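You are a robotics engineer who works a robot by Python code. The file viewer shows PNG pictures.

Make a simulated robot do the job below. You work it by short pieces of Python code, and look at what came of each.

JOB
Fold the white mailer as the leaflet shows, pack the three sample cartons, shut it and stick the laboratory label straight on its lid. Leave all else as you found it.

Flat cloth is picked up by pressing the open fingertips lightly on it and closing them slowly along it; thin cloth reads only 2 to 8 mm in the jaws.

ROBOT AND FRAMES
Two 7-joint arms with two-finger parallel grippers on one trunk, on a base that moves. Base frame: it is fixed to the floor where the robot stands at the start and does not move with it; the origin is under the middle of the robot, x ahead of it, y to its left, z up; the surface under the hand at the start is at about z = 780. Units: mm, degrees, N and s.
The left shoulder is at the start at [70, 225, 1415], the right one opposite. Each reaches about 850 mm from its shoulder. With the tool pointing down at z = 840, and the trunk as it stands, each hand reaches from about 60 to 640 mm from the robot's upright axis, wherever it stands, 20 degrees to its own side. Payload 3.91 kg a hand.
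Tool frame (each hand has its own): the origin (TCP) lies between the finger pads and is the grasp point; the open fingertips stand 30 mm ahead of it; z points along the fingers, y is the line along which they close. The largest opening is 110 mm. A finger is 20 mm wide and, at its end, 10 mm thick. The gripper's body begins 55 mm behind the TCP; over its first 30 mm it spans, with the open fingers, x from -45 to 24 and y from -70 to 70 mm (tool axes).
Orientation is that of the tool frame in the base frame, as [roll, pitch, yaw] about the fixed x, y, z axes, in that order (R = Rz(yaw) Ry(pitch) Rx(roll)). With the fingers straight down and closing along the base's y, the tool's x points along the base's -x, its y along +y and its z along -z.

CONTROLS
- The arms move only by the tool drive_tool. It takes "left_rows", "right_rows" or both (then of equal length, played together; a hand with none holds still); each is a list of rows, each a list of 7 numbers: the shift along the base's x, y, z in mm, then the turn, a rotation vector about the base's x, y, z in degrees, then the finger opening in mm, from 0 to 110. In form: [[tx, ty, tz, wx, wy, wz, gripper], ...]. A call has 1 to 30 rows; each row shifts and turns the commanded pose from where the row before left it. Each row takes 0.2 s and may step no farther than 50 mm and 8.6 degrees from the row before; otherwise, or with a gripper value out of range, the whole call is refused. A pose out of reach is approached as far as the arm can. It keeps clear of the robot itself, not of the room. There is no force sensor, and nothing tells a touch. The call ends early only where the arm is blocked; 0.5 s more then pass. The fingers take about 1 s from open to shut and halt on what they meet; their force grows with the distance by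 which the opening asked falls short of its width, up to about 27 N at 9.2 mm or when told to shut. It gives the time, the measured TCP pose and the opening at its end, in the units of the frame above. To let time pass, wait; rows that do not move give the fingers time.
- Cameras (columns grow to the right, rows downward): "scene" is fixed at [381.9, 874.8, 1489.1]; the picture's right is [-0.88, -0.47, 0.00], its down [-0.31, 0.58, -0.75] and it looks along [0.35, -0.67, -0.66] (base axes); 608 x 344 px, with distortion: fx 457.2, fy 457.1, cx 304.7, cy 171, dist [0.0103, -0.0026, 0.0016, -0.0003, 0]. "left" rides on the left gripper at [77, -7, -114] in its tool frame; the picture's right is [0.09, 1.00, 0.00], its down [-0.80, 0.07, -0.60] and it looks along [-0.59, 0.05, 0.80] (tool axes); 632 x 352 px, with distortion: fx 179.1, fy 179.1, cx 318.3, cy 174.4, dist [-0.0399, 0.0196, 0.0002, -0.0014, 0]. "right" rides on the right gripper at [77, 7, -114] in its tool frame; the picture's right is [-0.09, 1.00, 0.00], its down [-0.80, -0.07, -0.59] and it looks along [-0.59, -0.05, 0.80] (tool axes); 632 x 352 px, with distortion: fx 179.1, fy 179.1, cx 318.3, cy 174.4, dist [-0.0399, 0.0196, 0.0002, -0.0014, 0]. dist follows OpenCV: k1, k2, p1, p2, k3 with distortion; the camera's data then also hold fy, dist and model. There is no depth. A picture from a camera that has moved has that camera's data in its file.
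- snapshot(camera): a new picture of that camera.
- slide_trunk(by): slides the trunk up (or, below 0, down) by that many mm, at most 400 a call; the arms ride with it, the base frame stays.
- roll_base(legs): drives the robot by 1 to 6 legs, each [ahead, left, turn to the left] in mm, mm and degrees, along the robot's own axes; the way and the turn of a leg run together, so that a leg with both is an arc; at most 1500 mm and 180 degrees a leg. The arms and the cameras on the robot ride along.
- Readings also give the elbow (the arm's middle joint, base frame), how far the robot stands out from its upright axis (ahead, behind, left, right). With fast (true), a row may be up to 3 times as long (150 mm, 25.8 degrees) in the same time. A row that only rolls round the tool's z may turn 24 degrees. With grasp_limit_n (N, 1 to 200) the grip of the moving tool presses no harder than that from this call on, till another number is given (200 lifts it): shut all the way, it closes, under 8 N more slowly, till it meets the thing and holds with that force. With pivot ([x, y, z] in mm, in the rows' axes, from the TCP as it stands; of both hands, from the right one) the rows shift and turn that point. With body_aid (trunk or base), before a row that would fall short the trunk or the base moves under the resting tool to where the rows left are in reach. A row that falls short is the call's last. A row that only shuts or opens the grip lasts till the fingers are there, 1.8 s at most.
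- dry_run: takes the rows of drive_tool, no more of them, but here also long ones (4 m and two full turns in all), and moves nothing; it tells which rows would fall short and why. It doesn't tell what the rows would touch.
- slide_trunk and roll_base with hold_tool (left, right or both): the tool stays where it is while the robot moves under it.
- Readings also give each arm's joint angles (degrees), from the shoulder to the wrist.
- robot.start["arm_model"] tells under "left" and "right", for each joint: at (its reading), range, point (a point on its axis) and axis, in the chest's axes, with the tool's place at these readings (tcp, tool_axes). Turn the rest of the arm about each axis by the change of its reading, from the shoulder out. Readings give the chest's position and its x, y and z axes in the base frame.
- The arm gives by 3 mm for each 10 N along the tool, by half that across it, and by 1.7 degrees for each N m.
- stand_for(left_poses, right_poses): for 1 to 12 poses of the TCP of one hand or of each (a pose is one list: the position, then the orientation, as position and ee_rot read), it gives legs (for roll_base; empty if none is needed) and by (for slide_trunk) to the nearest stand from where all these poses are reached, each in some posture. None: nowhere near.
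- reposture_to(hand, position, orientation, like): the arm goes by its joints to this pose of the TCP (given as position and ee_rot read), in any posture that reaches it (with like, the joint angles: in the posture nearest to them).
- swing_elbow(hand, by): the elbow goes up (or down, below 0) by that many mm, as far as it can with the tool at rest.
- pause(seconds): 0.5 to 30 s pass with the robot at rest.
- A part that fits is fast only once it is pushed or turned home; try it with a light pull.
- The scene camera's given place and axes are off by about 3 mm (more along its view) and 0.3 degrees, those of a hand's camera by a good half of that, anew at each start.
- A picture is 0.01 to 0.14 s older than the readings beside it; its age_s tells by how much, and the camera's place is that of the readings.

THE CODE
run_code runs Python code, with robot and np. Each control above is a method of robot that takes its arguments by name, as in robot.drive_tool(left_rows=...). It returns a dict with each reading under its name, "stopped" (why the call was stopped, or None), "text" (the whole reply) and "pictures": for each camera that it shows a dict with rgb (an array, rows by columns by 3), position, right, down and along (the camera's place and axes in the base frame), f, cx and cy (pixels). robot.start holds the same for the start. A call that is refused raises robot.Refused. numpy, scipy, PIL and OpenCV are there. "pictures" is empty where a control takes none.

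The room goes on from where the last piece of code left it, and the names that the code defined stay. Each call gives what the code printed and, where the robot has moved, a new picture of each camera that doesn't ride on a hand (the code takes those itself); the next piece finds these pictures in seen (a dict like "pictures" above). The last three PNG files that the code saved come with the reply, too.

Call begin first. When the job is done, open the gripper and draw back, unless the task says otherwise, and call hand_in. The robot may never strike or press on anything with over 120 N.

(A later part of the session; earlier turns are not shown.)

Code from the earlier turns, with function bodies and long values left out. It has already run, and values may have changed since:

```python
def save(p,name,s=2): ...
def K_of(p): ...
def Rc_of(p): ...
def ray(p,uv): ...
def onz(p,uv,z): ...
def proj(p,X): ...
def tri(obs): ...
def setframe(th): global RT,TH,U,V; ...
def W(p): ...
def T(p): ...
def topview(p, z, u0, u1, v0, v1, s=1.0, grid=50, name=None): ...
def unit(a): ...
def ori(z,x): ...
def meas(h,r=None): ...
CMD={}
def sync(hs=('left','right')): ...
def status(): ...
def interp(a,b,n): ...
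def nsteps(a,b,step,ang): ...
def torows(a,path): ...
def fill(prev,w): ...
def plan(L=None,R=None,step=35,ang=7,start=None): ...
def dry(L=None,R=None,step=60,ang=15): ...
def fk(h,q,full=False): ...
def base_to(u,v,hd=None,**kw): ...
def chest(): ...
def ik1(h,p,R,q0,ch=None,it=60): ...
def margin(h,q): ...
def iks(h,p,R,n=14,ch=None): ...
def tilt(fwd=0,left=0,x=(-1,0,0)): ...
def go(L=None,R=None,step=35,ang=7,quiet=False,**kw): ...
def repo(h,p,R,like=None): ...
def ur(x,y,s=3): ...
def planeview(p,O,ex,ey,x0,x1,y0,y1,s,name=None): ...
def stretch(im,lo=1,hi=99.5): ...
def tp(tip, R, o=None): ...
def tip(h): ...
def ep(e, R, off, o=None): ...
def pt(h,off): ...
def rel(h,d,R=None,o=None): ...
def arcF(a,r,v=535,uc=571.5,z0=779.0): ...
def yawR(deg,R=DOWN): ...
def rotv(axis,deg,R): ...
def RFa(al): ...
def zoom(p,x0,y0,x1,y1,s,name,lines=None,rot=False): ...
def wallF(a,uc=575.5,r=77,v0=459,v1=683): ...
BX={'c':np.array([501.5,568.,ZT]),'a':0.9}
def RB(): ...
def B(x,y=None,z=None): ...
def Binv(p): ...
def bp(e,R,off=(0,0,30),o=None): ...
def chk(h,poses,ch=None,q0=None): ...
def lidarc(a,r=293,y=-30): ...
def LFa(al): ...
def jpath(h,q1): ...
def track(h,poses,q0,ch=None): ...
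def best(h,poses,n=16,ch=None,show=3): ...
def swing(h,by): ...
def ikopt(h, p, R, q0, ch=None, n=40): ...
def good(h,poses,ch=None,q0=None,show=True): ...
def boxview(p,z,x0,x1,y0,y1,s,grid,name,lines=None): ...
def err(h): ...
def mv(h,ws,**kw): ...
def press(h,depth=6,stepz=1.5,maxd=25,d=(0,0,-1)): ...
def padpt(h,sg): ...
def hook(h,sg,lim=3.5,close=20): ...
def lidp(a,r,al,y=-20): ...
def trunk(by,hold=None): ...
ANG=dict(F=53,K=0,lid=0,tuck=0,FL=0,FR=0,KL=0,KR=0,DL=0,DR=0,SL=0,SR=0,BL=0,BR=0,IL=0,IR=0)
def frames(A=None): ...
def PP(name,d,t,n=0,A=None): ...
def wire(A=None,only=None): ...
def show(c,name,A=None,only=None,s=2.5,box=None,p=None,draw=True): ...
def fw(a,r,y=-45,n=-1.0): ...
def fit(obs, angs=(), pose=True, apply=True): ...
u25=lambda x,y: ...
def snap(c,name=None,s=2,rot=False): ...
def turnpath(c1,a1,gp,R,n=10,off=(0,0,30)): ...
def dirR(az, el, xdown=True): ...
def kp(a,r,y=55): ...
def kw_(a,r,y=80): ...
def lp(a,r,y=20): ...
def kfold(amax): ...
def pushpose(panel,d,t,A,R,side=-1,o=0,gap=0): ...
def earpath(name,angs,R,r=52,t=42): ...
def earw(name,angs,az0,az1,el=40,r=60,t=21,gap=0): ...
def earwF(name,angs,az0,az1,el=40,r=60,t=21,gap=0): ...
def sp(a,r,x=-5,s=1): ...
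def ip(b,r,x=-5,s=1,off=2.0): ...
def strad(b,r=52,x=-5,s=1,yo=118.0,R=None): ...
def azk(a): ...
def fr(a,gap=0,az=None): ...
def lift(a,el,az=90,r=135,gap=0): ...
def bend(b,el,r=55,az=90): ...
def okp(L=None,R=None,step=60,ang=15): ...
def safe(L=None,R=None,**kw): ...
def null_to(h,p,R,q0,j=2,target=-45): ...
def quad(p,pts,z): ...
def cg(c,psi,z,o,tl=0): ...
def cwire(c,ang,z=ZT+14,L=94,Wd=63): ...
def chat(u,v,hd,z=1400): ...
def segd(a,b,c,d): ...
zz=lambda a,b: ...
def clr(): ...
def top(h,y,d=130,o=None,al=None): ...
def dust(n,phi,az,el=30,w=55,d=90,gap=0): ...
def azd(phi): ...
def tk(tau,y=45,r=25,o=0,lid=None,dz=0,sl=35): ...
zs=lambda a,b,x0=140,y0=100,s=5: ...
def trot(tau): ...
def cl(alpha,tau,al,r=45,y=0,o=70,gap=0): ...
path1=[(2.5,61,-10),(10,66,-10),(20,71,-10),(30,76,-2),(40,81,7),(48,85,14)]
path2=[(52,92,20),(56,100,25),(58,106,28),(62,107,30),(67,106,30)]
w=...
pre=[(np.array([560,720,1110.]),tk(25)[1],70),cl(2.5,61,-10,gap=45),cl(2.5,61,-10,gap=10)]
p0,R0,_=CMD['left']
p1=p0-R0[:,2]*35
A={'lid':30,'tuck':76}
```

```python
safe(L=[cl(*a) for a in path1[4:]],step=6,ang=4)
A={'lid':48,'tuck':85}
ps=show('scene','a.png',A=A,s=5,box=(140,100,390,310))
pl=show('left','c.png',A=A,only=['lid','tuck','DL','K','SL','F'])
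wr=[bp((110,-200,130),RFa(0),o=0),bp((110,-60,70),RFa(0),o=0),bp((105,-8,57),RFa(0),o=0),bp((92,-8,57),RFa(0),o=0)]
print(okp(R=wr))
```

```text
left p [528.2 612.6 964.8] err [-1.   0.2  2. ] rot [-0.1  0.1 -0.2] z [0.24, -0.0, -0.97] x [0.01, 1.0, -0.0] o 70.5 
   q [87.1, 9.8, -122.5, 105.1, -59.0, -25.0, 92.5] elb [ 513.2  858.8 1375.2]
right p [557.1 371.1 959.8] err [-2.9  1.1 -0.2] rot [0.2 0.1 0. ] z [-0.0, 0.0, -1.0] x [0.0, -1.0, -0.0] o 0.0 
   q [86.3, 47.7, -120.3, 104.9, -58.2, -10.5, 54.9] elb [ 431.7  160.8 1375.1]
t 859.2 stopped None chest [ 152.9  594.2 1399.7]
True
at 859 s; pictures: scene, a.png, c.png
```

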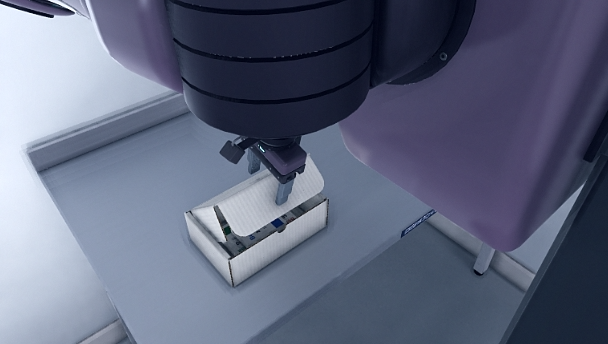

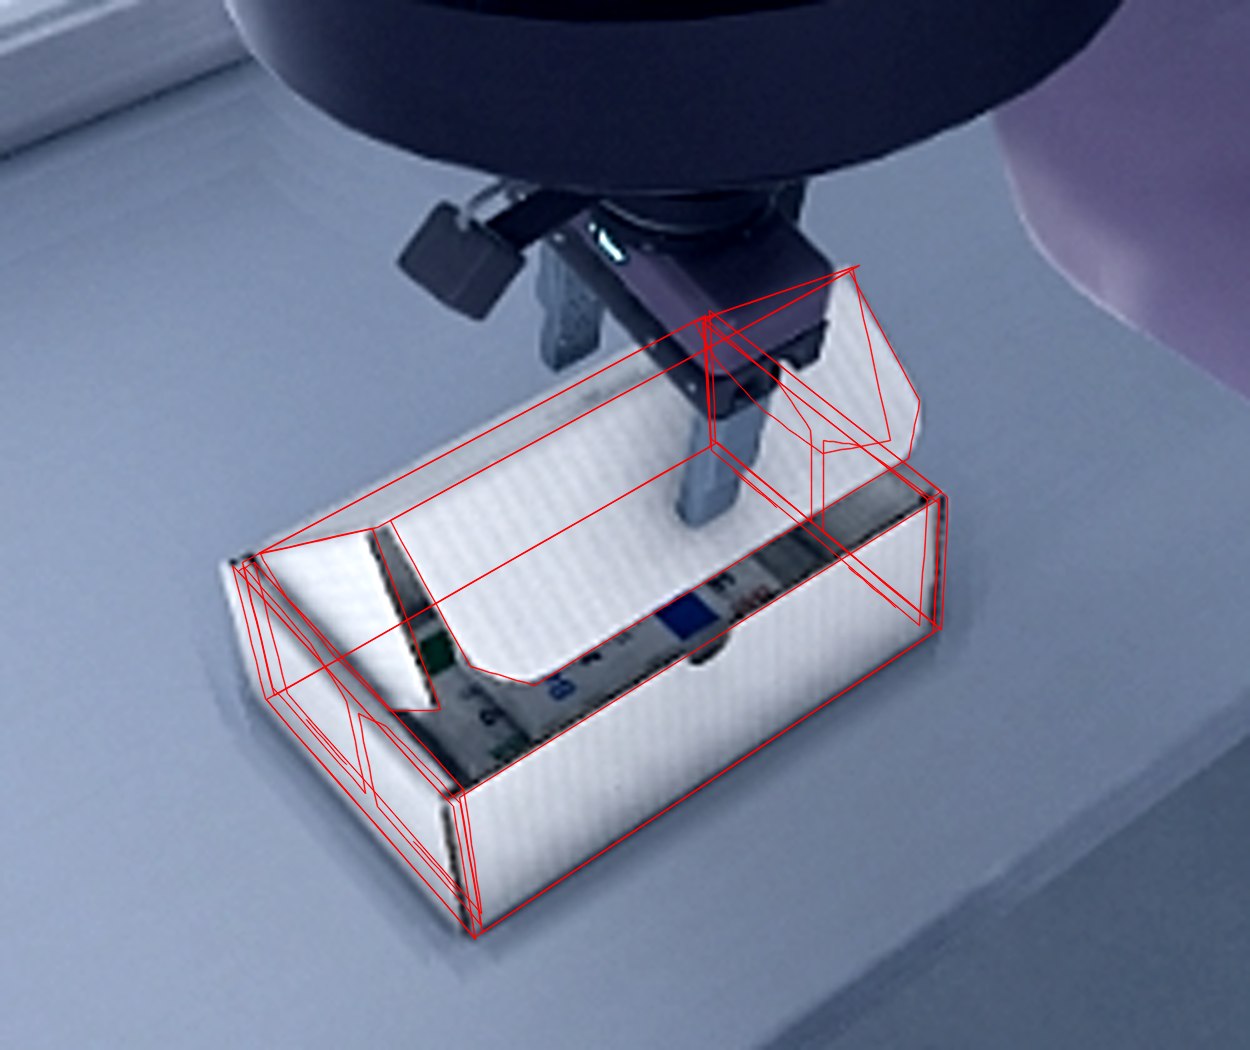

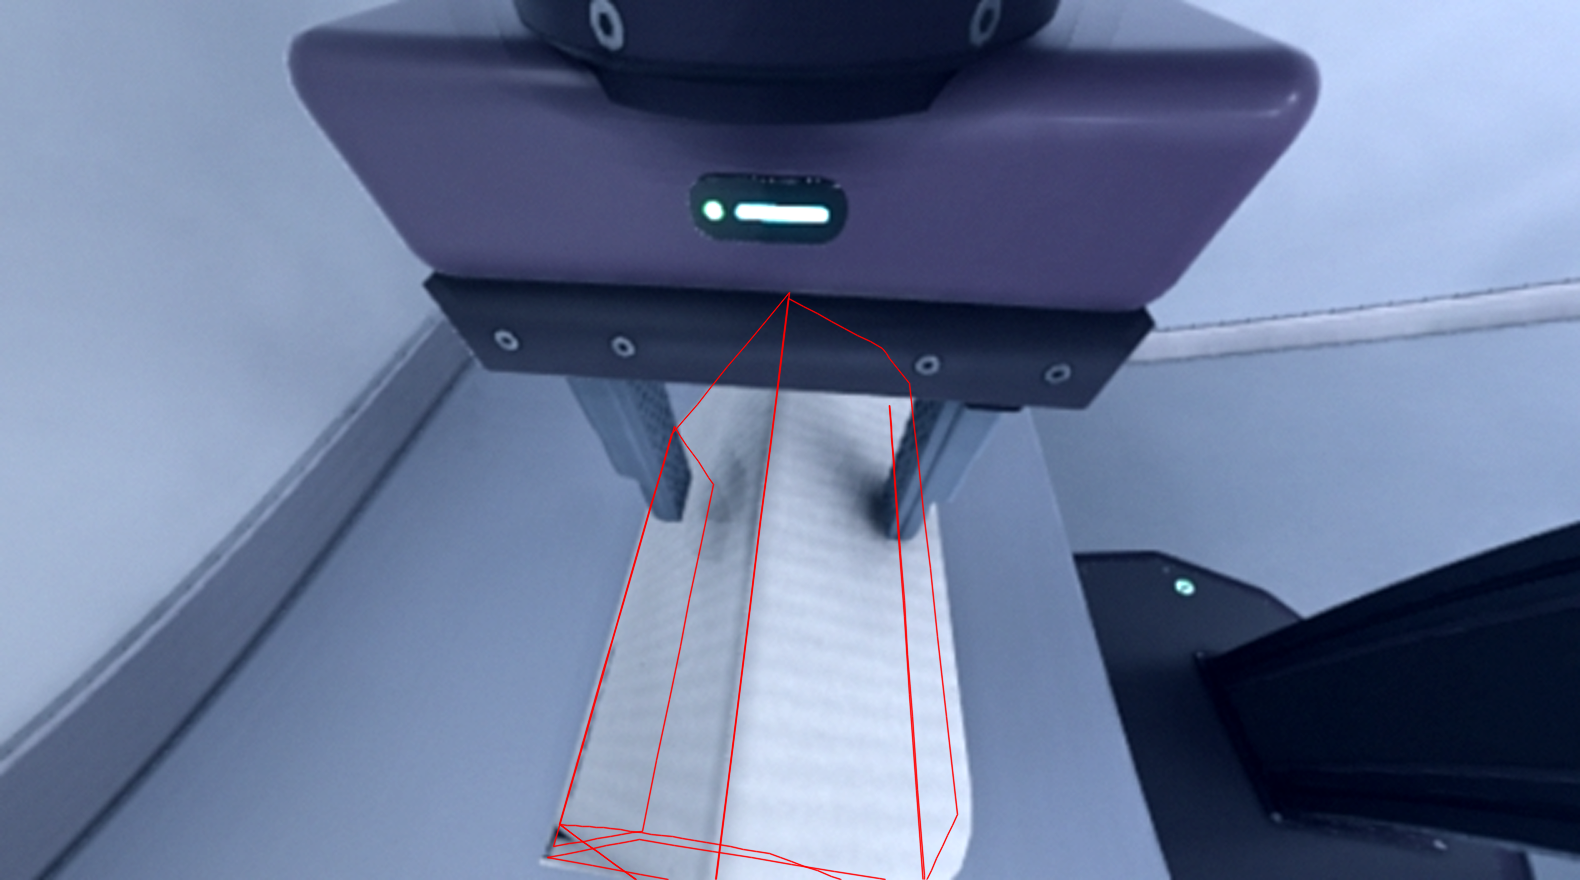

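```python
sync(['right']); CMD['right'][2]=0
safe(R=wr[:3],step=20,quiet=True)
print(err('right'),err('left'))
safe(R=[bp((96,-8,57),RFa(0),o=0)],step=5)
pr=snap('right'); zoom(pr,220,30,420,220,5.5,'c.png',wire(A,['K','SR','lid']),rot=True)
ps=show('scene','a.png',A=A,s=5,box=(140,100,390,310))
```

```text
[0.6 2.3 1. ] [-0.9  0.8  2.5]
left p [528.2 613.1 965.4] err [-1.   0.8  2.6] rot [-0.2  0.2 -0.2] z [0.24, -0.01, -0.97] x [0.01, 1.0, -0.0] o 70.6 
   q [87.1, 9.7, -122.5, 105.1, -59.1, -25.0, 92.6] elb [ 512.   853.5 1375.7]
right p [664.4 603.7 867.7] err [-1.   0.5  0.2] rot [-0.3  0.  -0. ] z [-0.0, -0.01, -1.0] x [-0.01, -1.0, 0.01] o 0.0 
   q [69.0, -7.8, -118.6, 40.1, -57.7, 4.3, 55.1] elb [ 486.9  427.1 1286.8]
t 864.8 stopped None chest [ 153.2  595.7 1401. ]
at 865 s; pictures: scene, c.png, a.png
```

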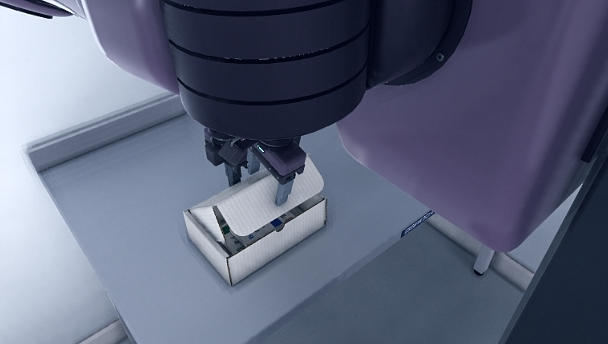

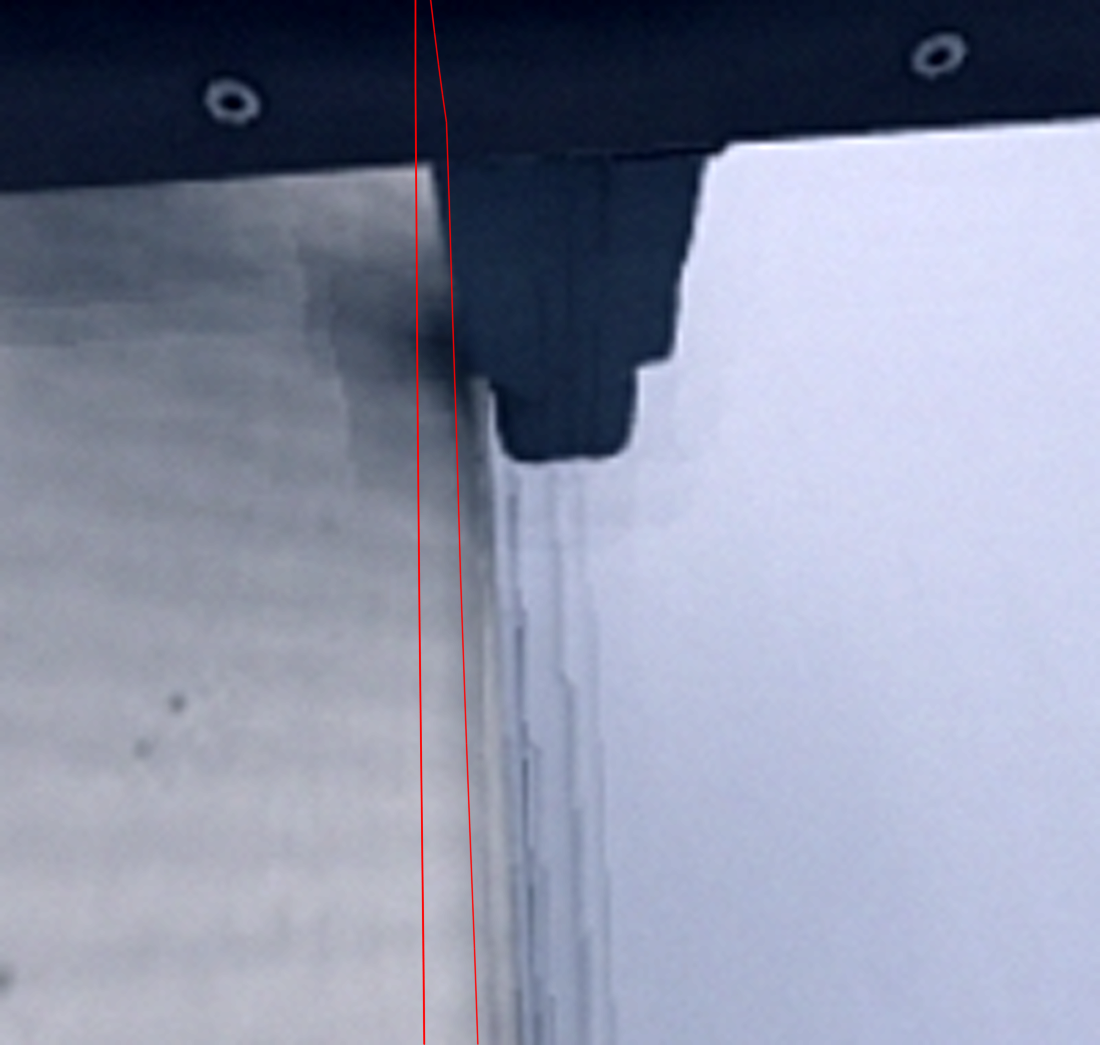

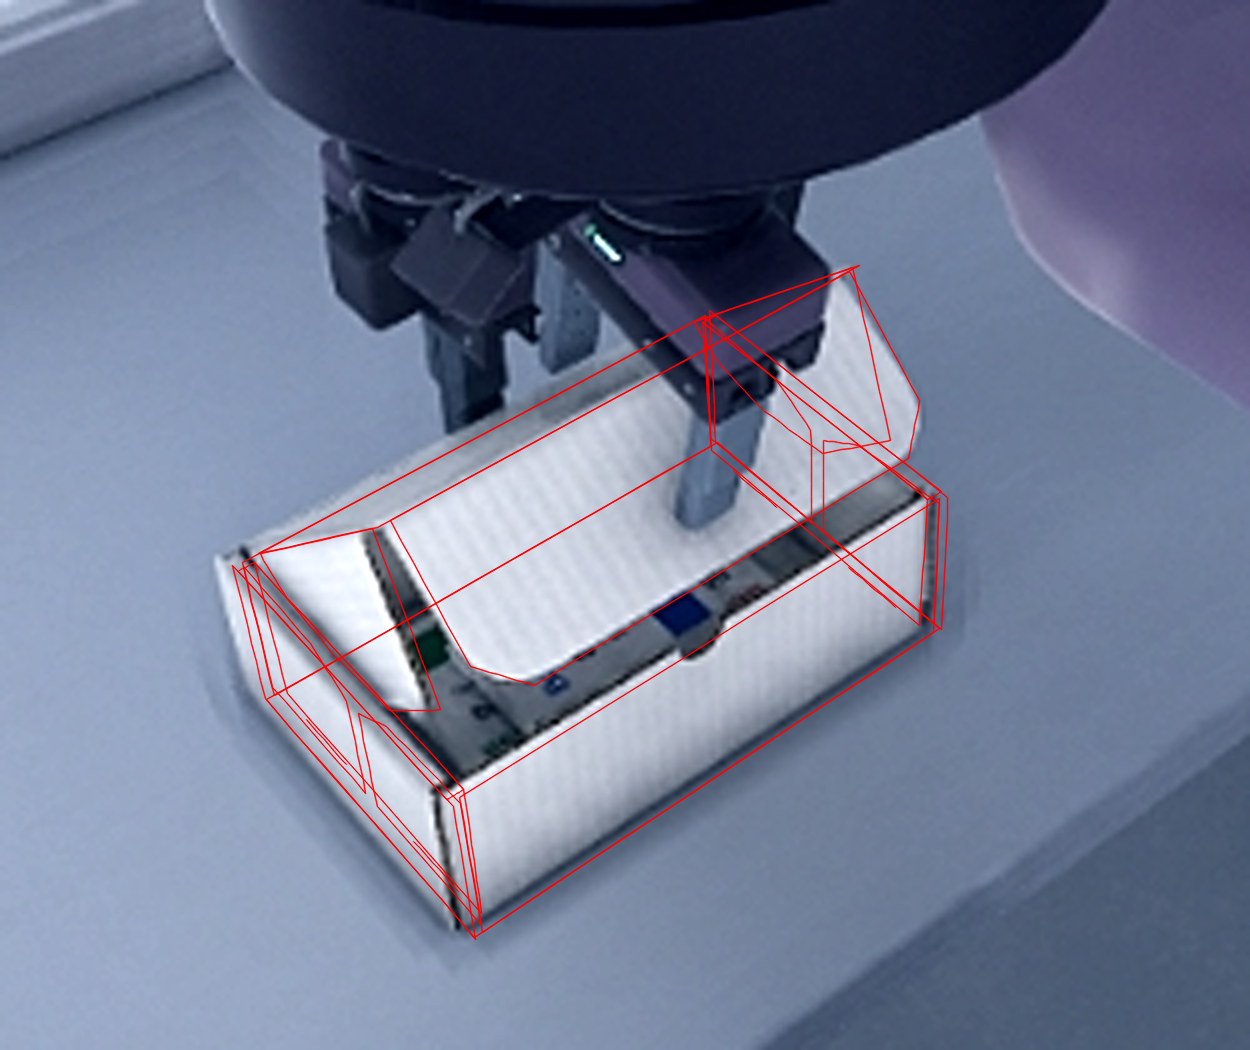

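```python
ANG.update(lid=48,tuck=85)
ps=snap('scene'); zoom(ps,170,145,340,295,7.5,'a.png')
pl=show('left','c.png',draw=False)
```

```text
at 865 s; pictures: a.png, c.png
```

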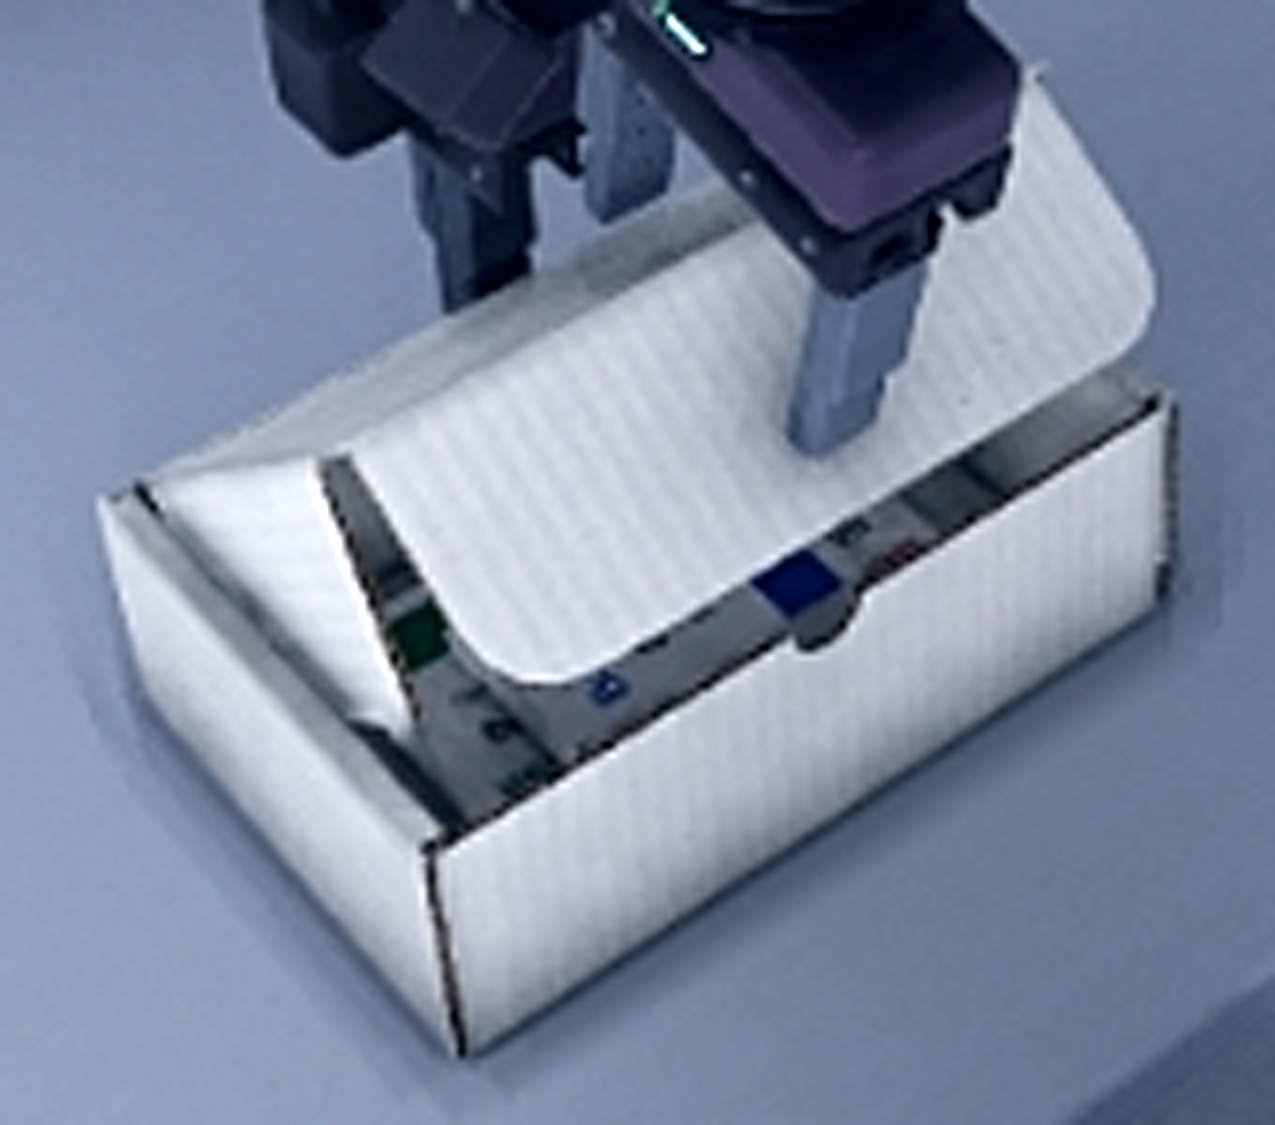

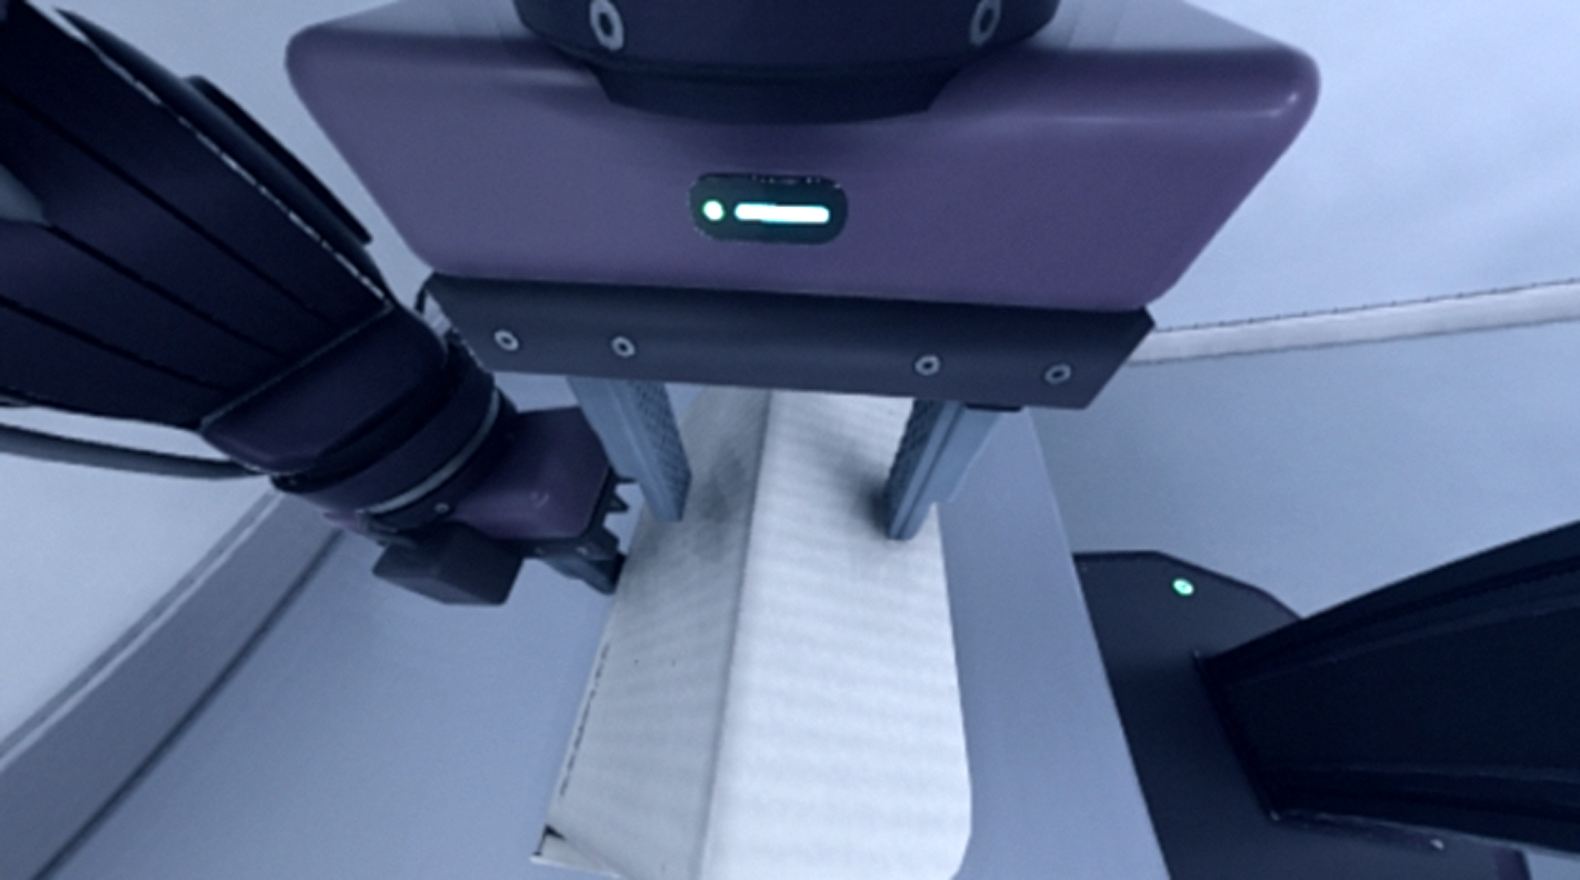

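```python
z7=lambda a,b: zs(a,b,170,145,7.5)
L_=lambda p,uv,pan,a,b:(p,uv,pan,a,b)
obs=[(ps,z7(432,848),'F',(78,115)),(ps,z7(1162,402),'F',(78,-114)),(ps,z7(462,1053),'base',(-75,116)),(ps,z7(1166,596),'base',(-75,-116)),(ps,z7(103,502),'SL',(78,75,-2)),
 L_(ps,z7(700,612),'tuck',(71,-80),(71,80)),L_(ps,z7(1000,420),'tuck',(71,-80),(71,80)),(ps,z7(350,455),'tuck',(0,100)),
 L_(pl,u25(962,720),'tuck',(71,-80,-1.5),(71,80,-1.5)),L_(pl,u25(943,560),'tuck',(71,-80,-1.5),(71,80,-1.5)),
 L_(pl,u25(715,800),'tuck',(0,-80,-1),(0,80,-1)),L_(pl,u25(752,560),'tuck',(0,-80,-1),(0,80,-1)),(pl,u25(533,860),'SL',(78,75,-2))]
fit(obs,angs=('lid','tuck'))
def contact():
    p,R,o=meas('left'); e=Binv(p+R@np.array([0,0,30.])); Rb=RB().T@R; c=Rb[:,1]*np.sign(Rb[0,1]); e=e-c*o/2
    O,D,Tt,N=frames()['tuck']; print('contact r',round((e-O)@D,1),'n',round((e-O)@N,1),'tip',PP('tuck',71,0))
contact()
```

```text
c [574.9 612.6 780.5] a -0.78 {'lid': np.float64(49.8), 'tuck': np.float64(75.4)} res [ 0.4  0.5  1.6 -0.6  0.9  0.7  1.   0.3  0.  -0.5  0.3  1.7  0.1 -0.9  0.1 -0.   0.3 -0.9  1.9 -0.6]
contact r 44.6 n -2.5 tip [-94.    0.  130.1]
at 865 s; pictures: none, as the robot has not moved
```

```python
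sync(['left']); CMD['left'][2]=70
BX['c'][0]+=1.0
p2=[(50,82,14),(52,92,20),(54.5,101,25),(56,108,28)]
for a in p2: print(PP('tuck',71,0,0,{'lid':a[0],'tuck':a[1]}))
safe(L=[cl(*a) for a in p2],step=4,ang=3)
ANG.update(lid=56,tuck=108); contact()
ps=snap('scene'); zoom(ps,170,145,340,295,7.5,'a.png',wire(only=['F','tuck','lid','SL']))
pl=show('left','c.png',only=['F','tuck','lid','SL'])
pr=show('right','b.png',only=['F','tuck','lid','SR','K'])
```

```text
[-89.1   0.  123.1]
[-81.2   0.  109.2]
[-72.7   0.   97. ]
[-65.    0.   90.3]
left p [532.9 612.7 940. ] err [-0.5 -0.5  0.9] rot [ 0.5  0.2 -0. ] z [0.47, 0.0, -0.88] x [0.01, 1.0, 0.01] o 71.0 
   q [83.6, 4.2, -128.5, 104.6, -58.1, -43.1, 98.9] elb [ 510.4  826.  1349.2]
right p [664.9 603.4 867.6] err [-0.4  0.2  0.1] rot [-0.3 -0.1 -0. ] z [0.0, -0.01, -1.0] x [-0.01, -1.0, 0.01] o 0.0 
   q [69.6, -7.3, -118.2, 41.2, -58.0, 4.0, 55.4] elb [ 490.5  426.6 1285. ]
t 866.9 stopped None chest [ 153.4  595.2 1395.9]
contact r 44.6 n -2.8 tip [-65.    0.   90.3]
at 867 s; pictures: scene, a.png, c.png, b.png
```

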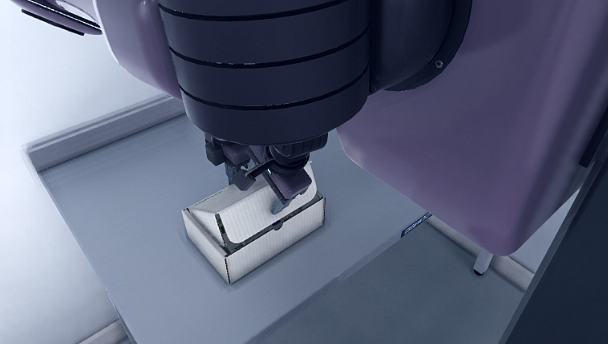

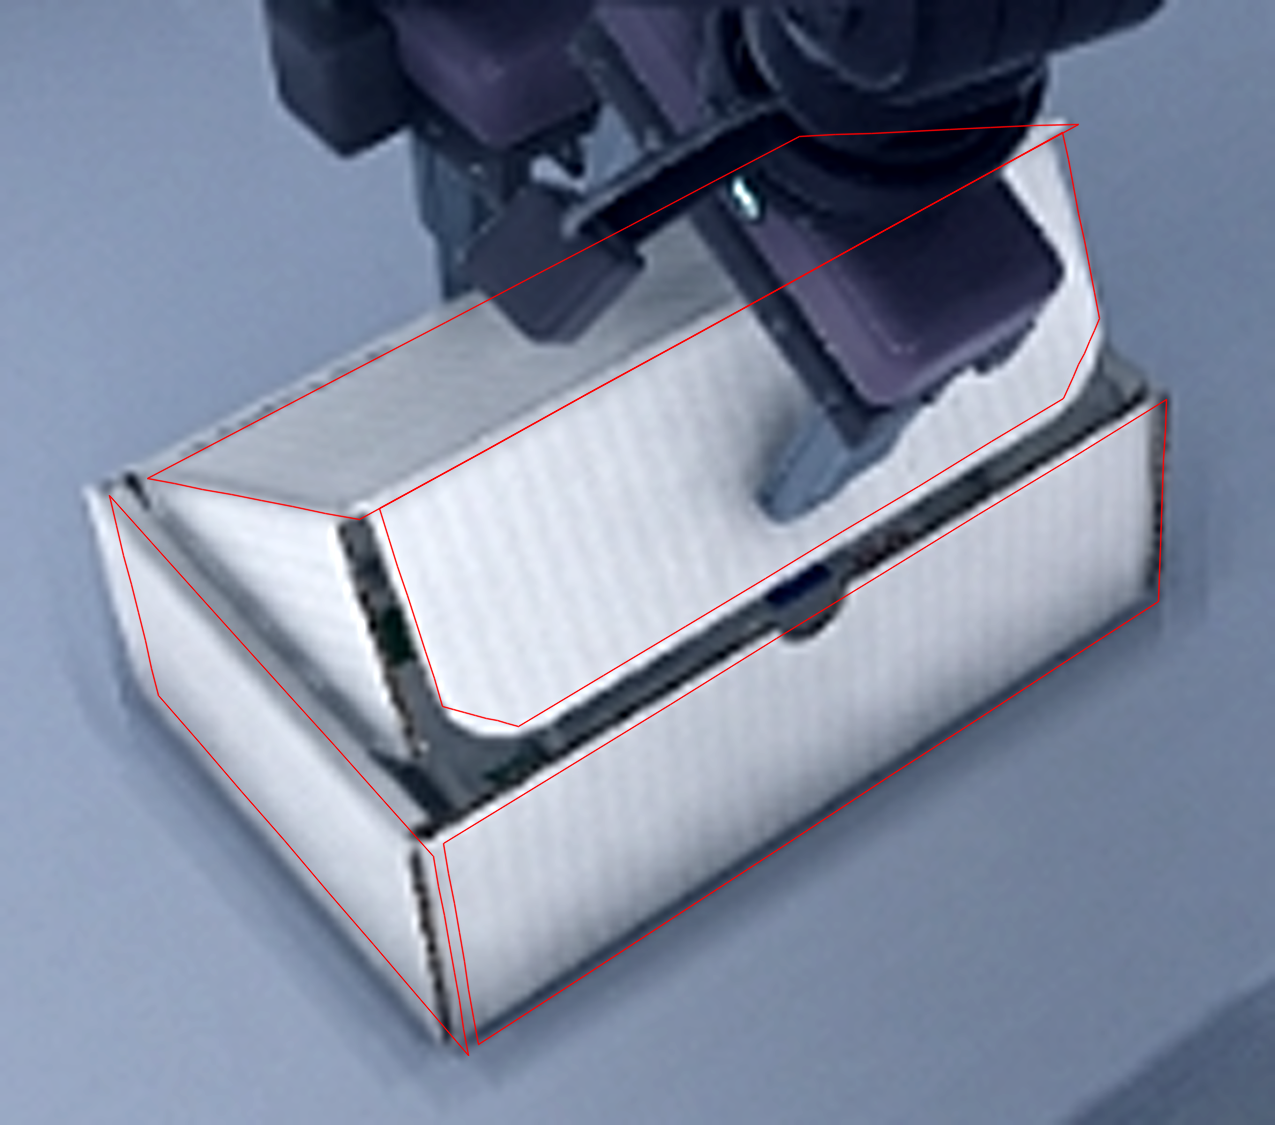

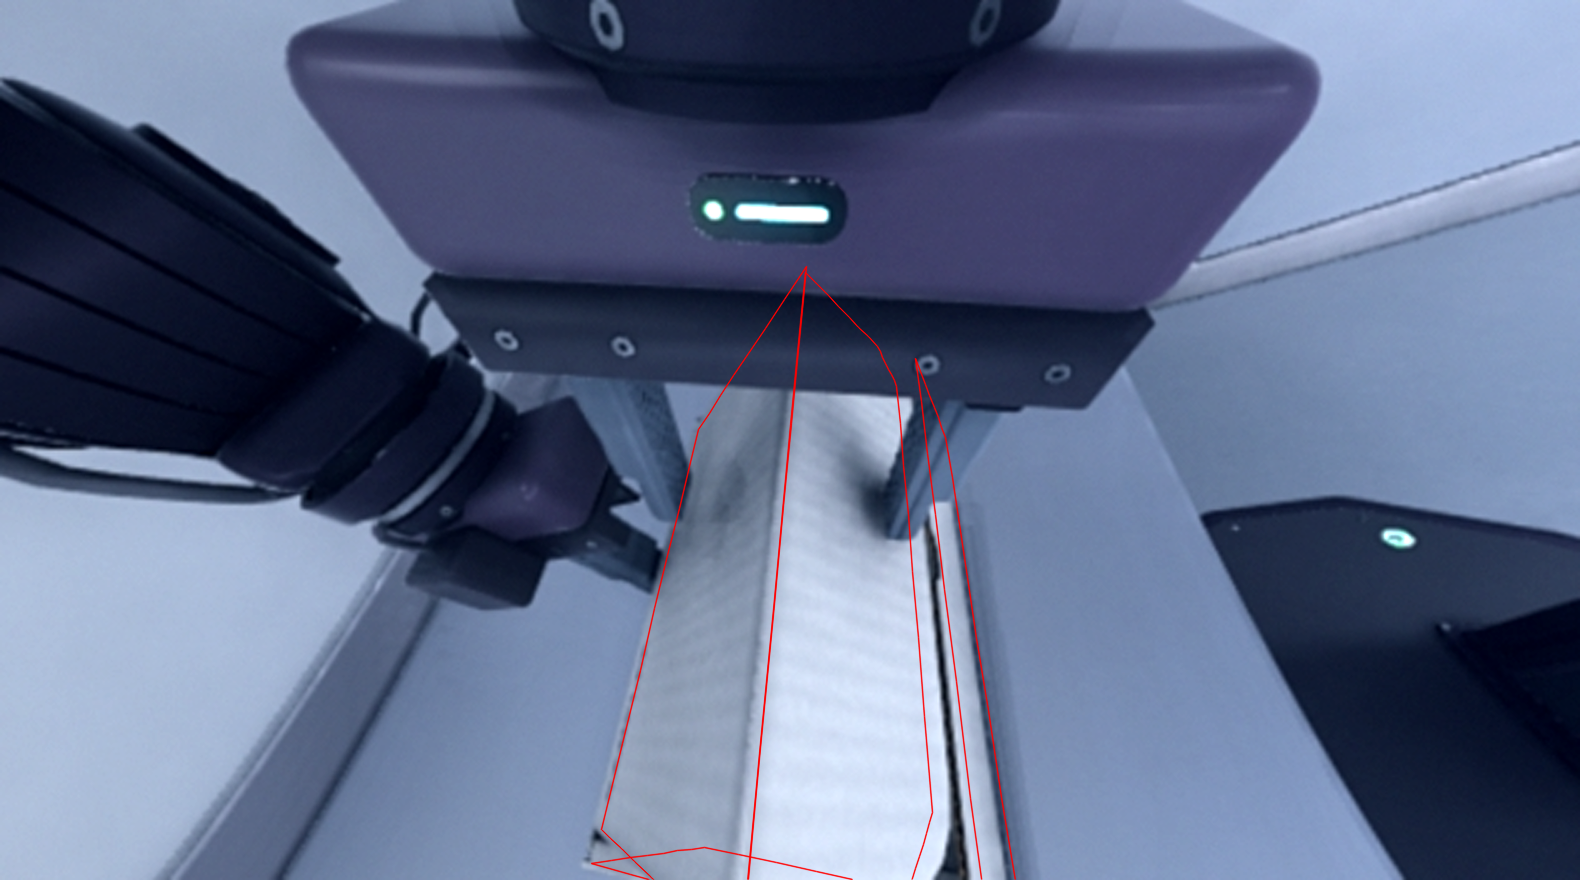

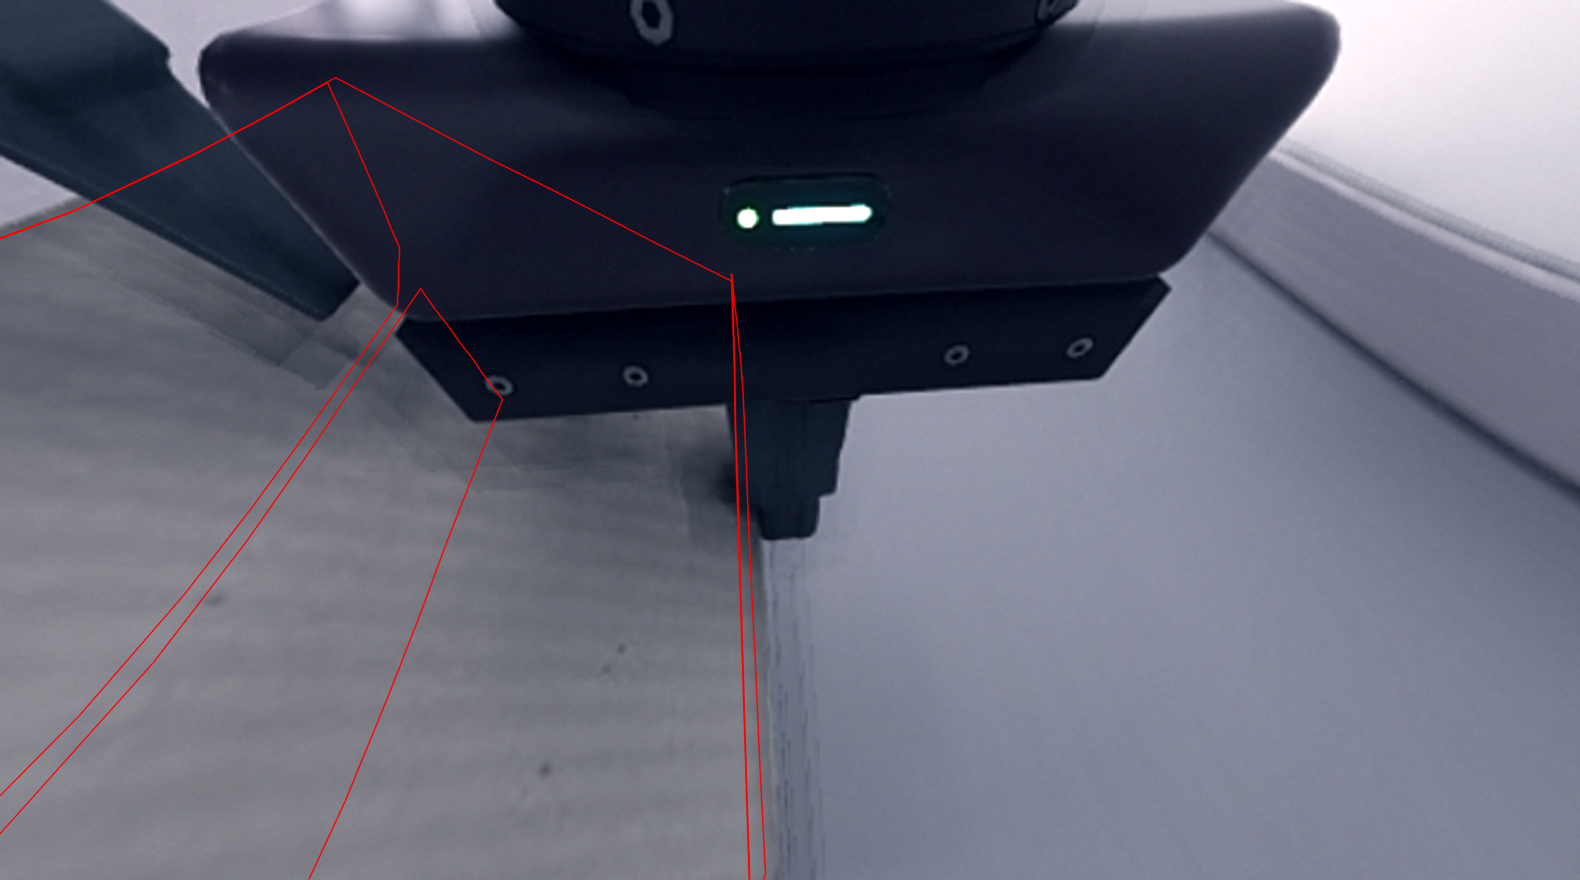

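```python
obs=[(ps,z7(420,834),'F',(78,115)),(ps,z7(1146,390),'F',(78,-114)),(ps,z7(447,1042),'base',(-75,116)),(ps,z7(1151,590),'base',(-75,-116)),(ps,z7(88,490),'SL',(78,75,-2)),
 L_(ps,z7(620,688),'tuck',(71,-80,-1),(71,80,-1)),L_(ps,z7(1000,455),'tuck',(71,-80,-1),(71,80,-1)),(ps,z7(365,510),'tuck',(0,100,-1)),
 L_(pl,u25(949,780),'tuck',(71,-80,-1.5),(71,80,-1.5)),L_(pl,u25(933,600),'tuck',(71,-80,-1.5),(71,80,-1.5)),
 L_(pl,u25(958,780),'F',(78,-80),(78,80)),L_(pl,u25(940,620),'F',(78,-80),(78,80)),
 L_(pl,u25(742,800),'tuck',(0,-80,-1),(0,80,-1)),L_(pl,u25(772,560),'tuck',(0,-80,-1),(0,80,-1)),(pl,u25(584,866),'SL',(78,75,-2))]
fit(obs,angs=('lid','tuck')); contact()
```

```text
c [579.2 613.2 780.5] a -1.2 {'lid': np.float64(56.3), 'tuck': np.float64(100.2)} res [-0.3  0.9  2.1  0.3  0.8  0.7  1.4  0.4  0.6 -0.4 -0.8 -0.1  0.5 -0.7  0.4 -0.1 -1.  -0.6  0.8 -0.5  1.5 -0.9]
contact r 45.1 n 0.1 tip [-74.1   0.   92.7]
at 867 s; pictures: none, as the robot has not moved
```

```python
safe(L=[cl(56.5,104,28,gap=-1.6),cl(57.5,108.5,29,gap=-1.6)],step=3,ang=3)
ANG.update(lid=57.5,tuck=108.5); contact()
ps=snap('scene'); zoom(ps,170,145,340,295,7.5,'a.png',wire(only=['F','tuck','lid','SL']))
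pl=snap('left'); zoom(pl,200,0,360,170,7,'c.png',None,rot=True)
```

```text
left p [537.1 613.8 935.4] err [ 0.  -0.3  0. ] rot [0.1 0.1 0.3] z [0.48, -0.01, -0.88] x [0.02, 1.0, 0.0] o 70.7 
   q [83.3, 4.2, -129.4, 104.0, -56.4, -44.4, 98.0] elb [ 513.4  827.3 1347.2]
right p [665.  603.4 867.6] err [-0.3  0.2  0.1] rot [-0.3 -0.1 -0. ] z [0.0, -0.01, -1.0] x [-0.01, -1.0, 0.01] o 0.0 
   q [69.6, -7.3, -118.2, 41.2, -58.0, 4.0, 55.4] elb [ 490.5  426.6 1285. ]
t 867.9 stopped None chest [ 153.5  595.1 1395.9]
contact r 45.2 n -0.2 tip [-64.6   0.   86.5]
at 868 s; pictures: scene, a.png, c.png
```

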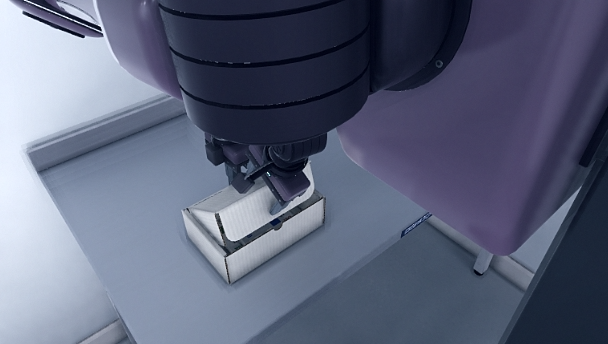

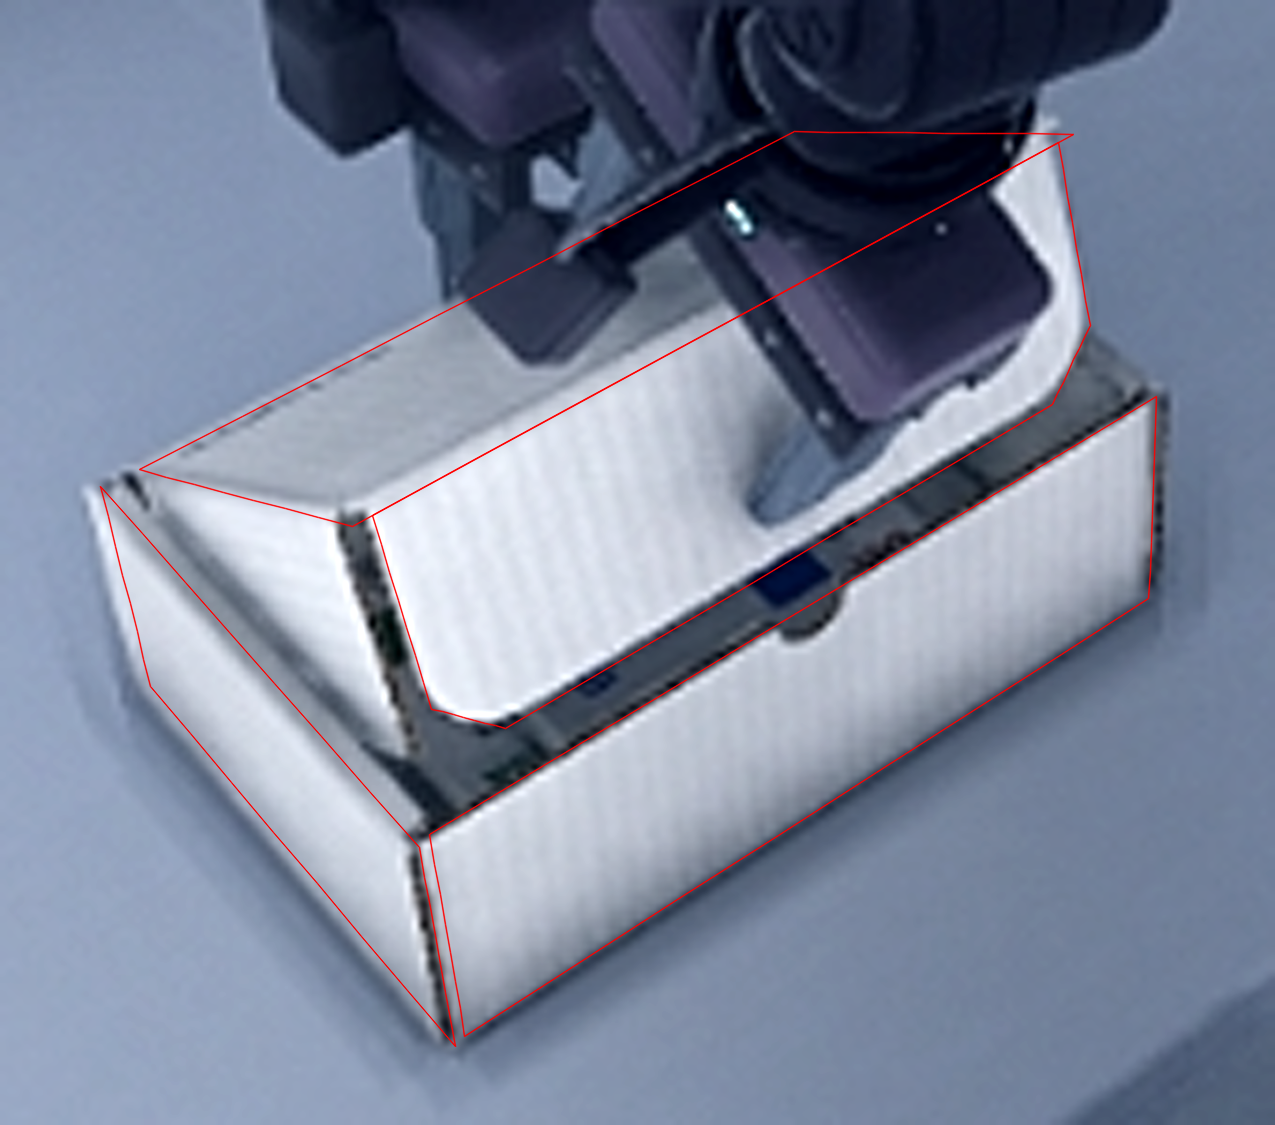

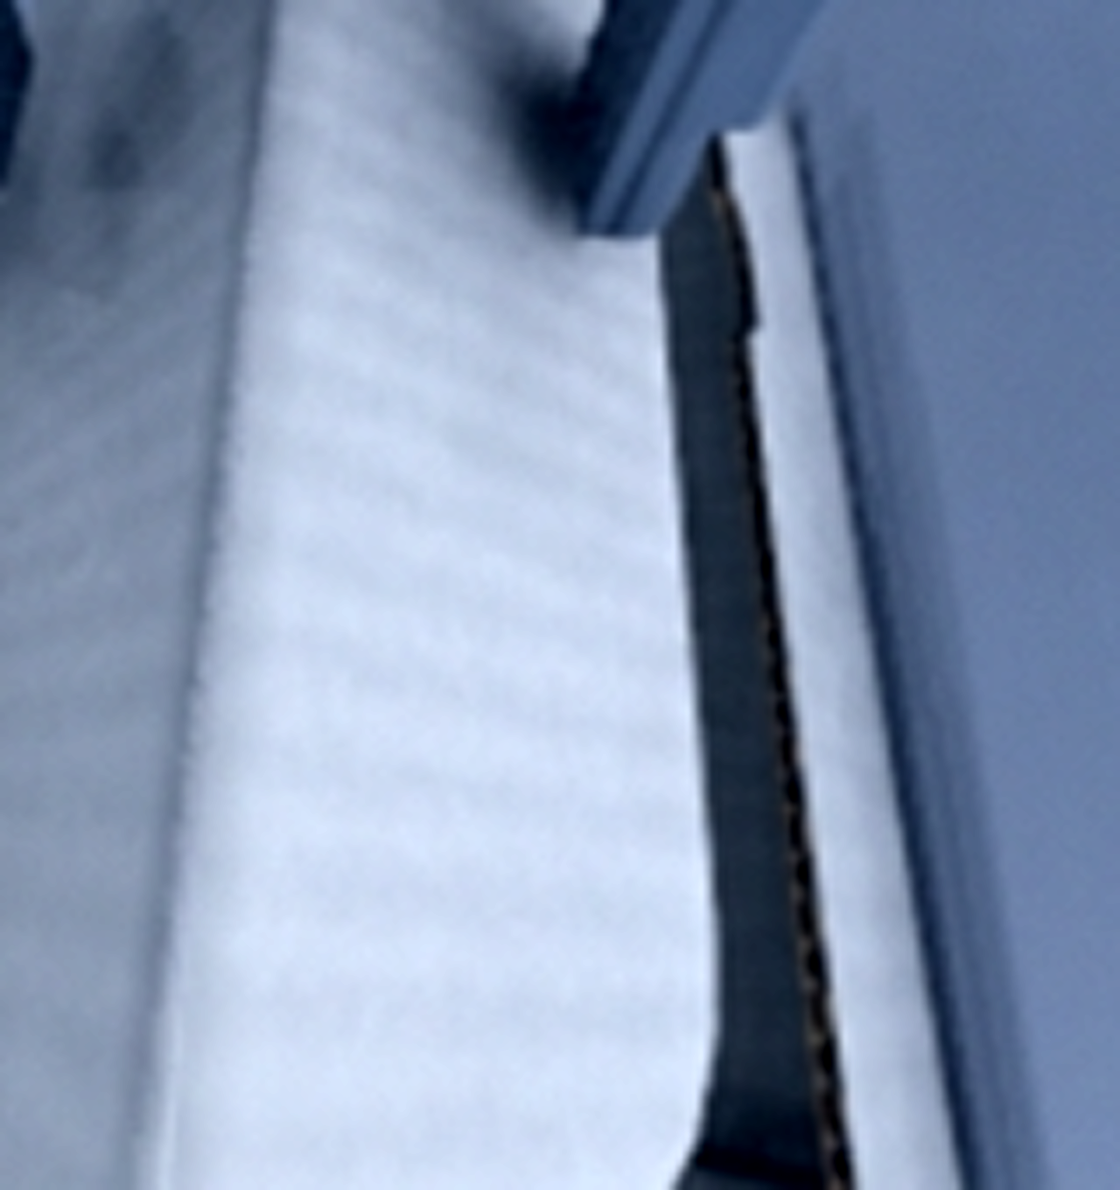

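```python
safe(L=[cl(62,107.5,27,gap=-1.6),cl(67,105.5,24,gap=-1.6)],step=3,ang=3)
ANG.update(lid=66,tuck=106); contact()
ps=snap('scene'); zoom(ps,170,145,340,295,7.5,'a.png',wire(only=['F','tuck','lid','SL']))
pl=snap('left'); zoom(pl,200,0,360,170,7,'c.png',None,rot=True)
```

```text
left p [536.4 614.1 910.7] err [ 1.7 -0.  -1.1] rot [-0.  -0.1  0.2] z [0.41, -0.01, -0.91] x [0.02, 1.0, 0.0] o 70.1 
   q [79.5, 6.6, -128.3, 99.8, -52.4, -40.8, 90.0] elb [ 510.3  839.7 1334. ]
right p [664.3 603.8 867.6] err [-1.   0.6  0.1] rot [-0.3  0.  -0. ] z [-0.0, -0.01, -1.0] x [-0.01, -1.0, 0.01] o 0.0 
   q [69.4, -7.4, -118.3, 40.9, -57.9, 4.1, 55.3] elb [ 488.8  424.9 1287.7]
t 870.2 stopped None chest [ 153.   596.1 1397.1]
contact r 48.3 n 1.6 tip [-67.4   0.   66.3]
at 870 s; pictures: scene, a.png, c.png
```

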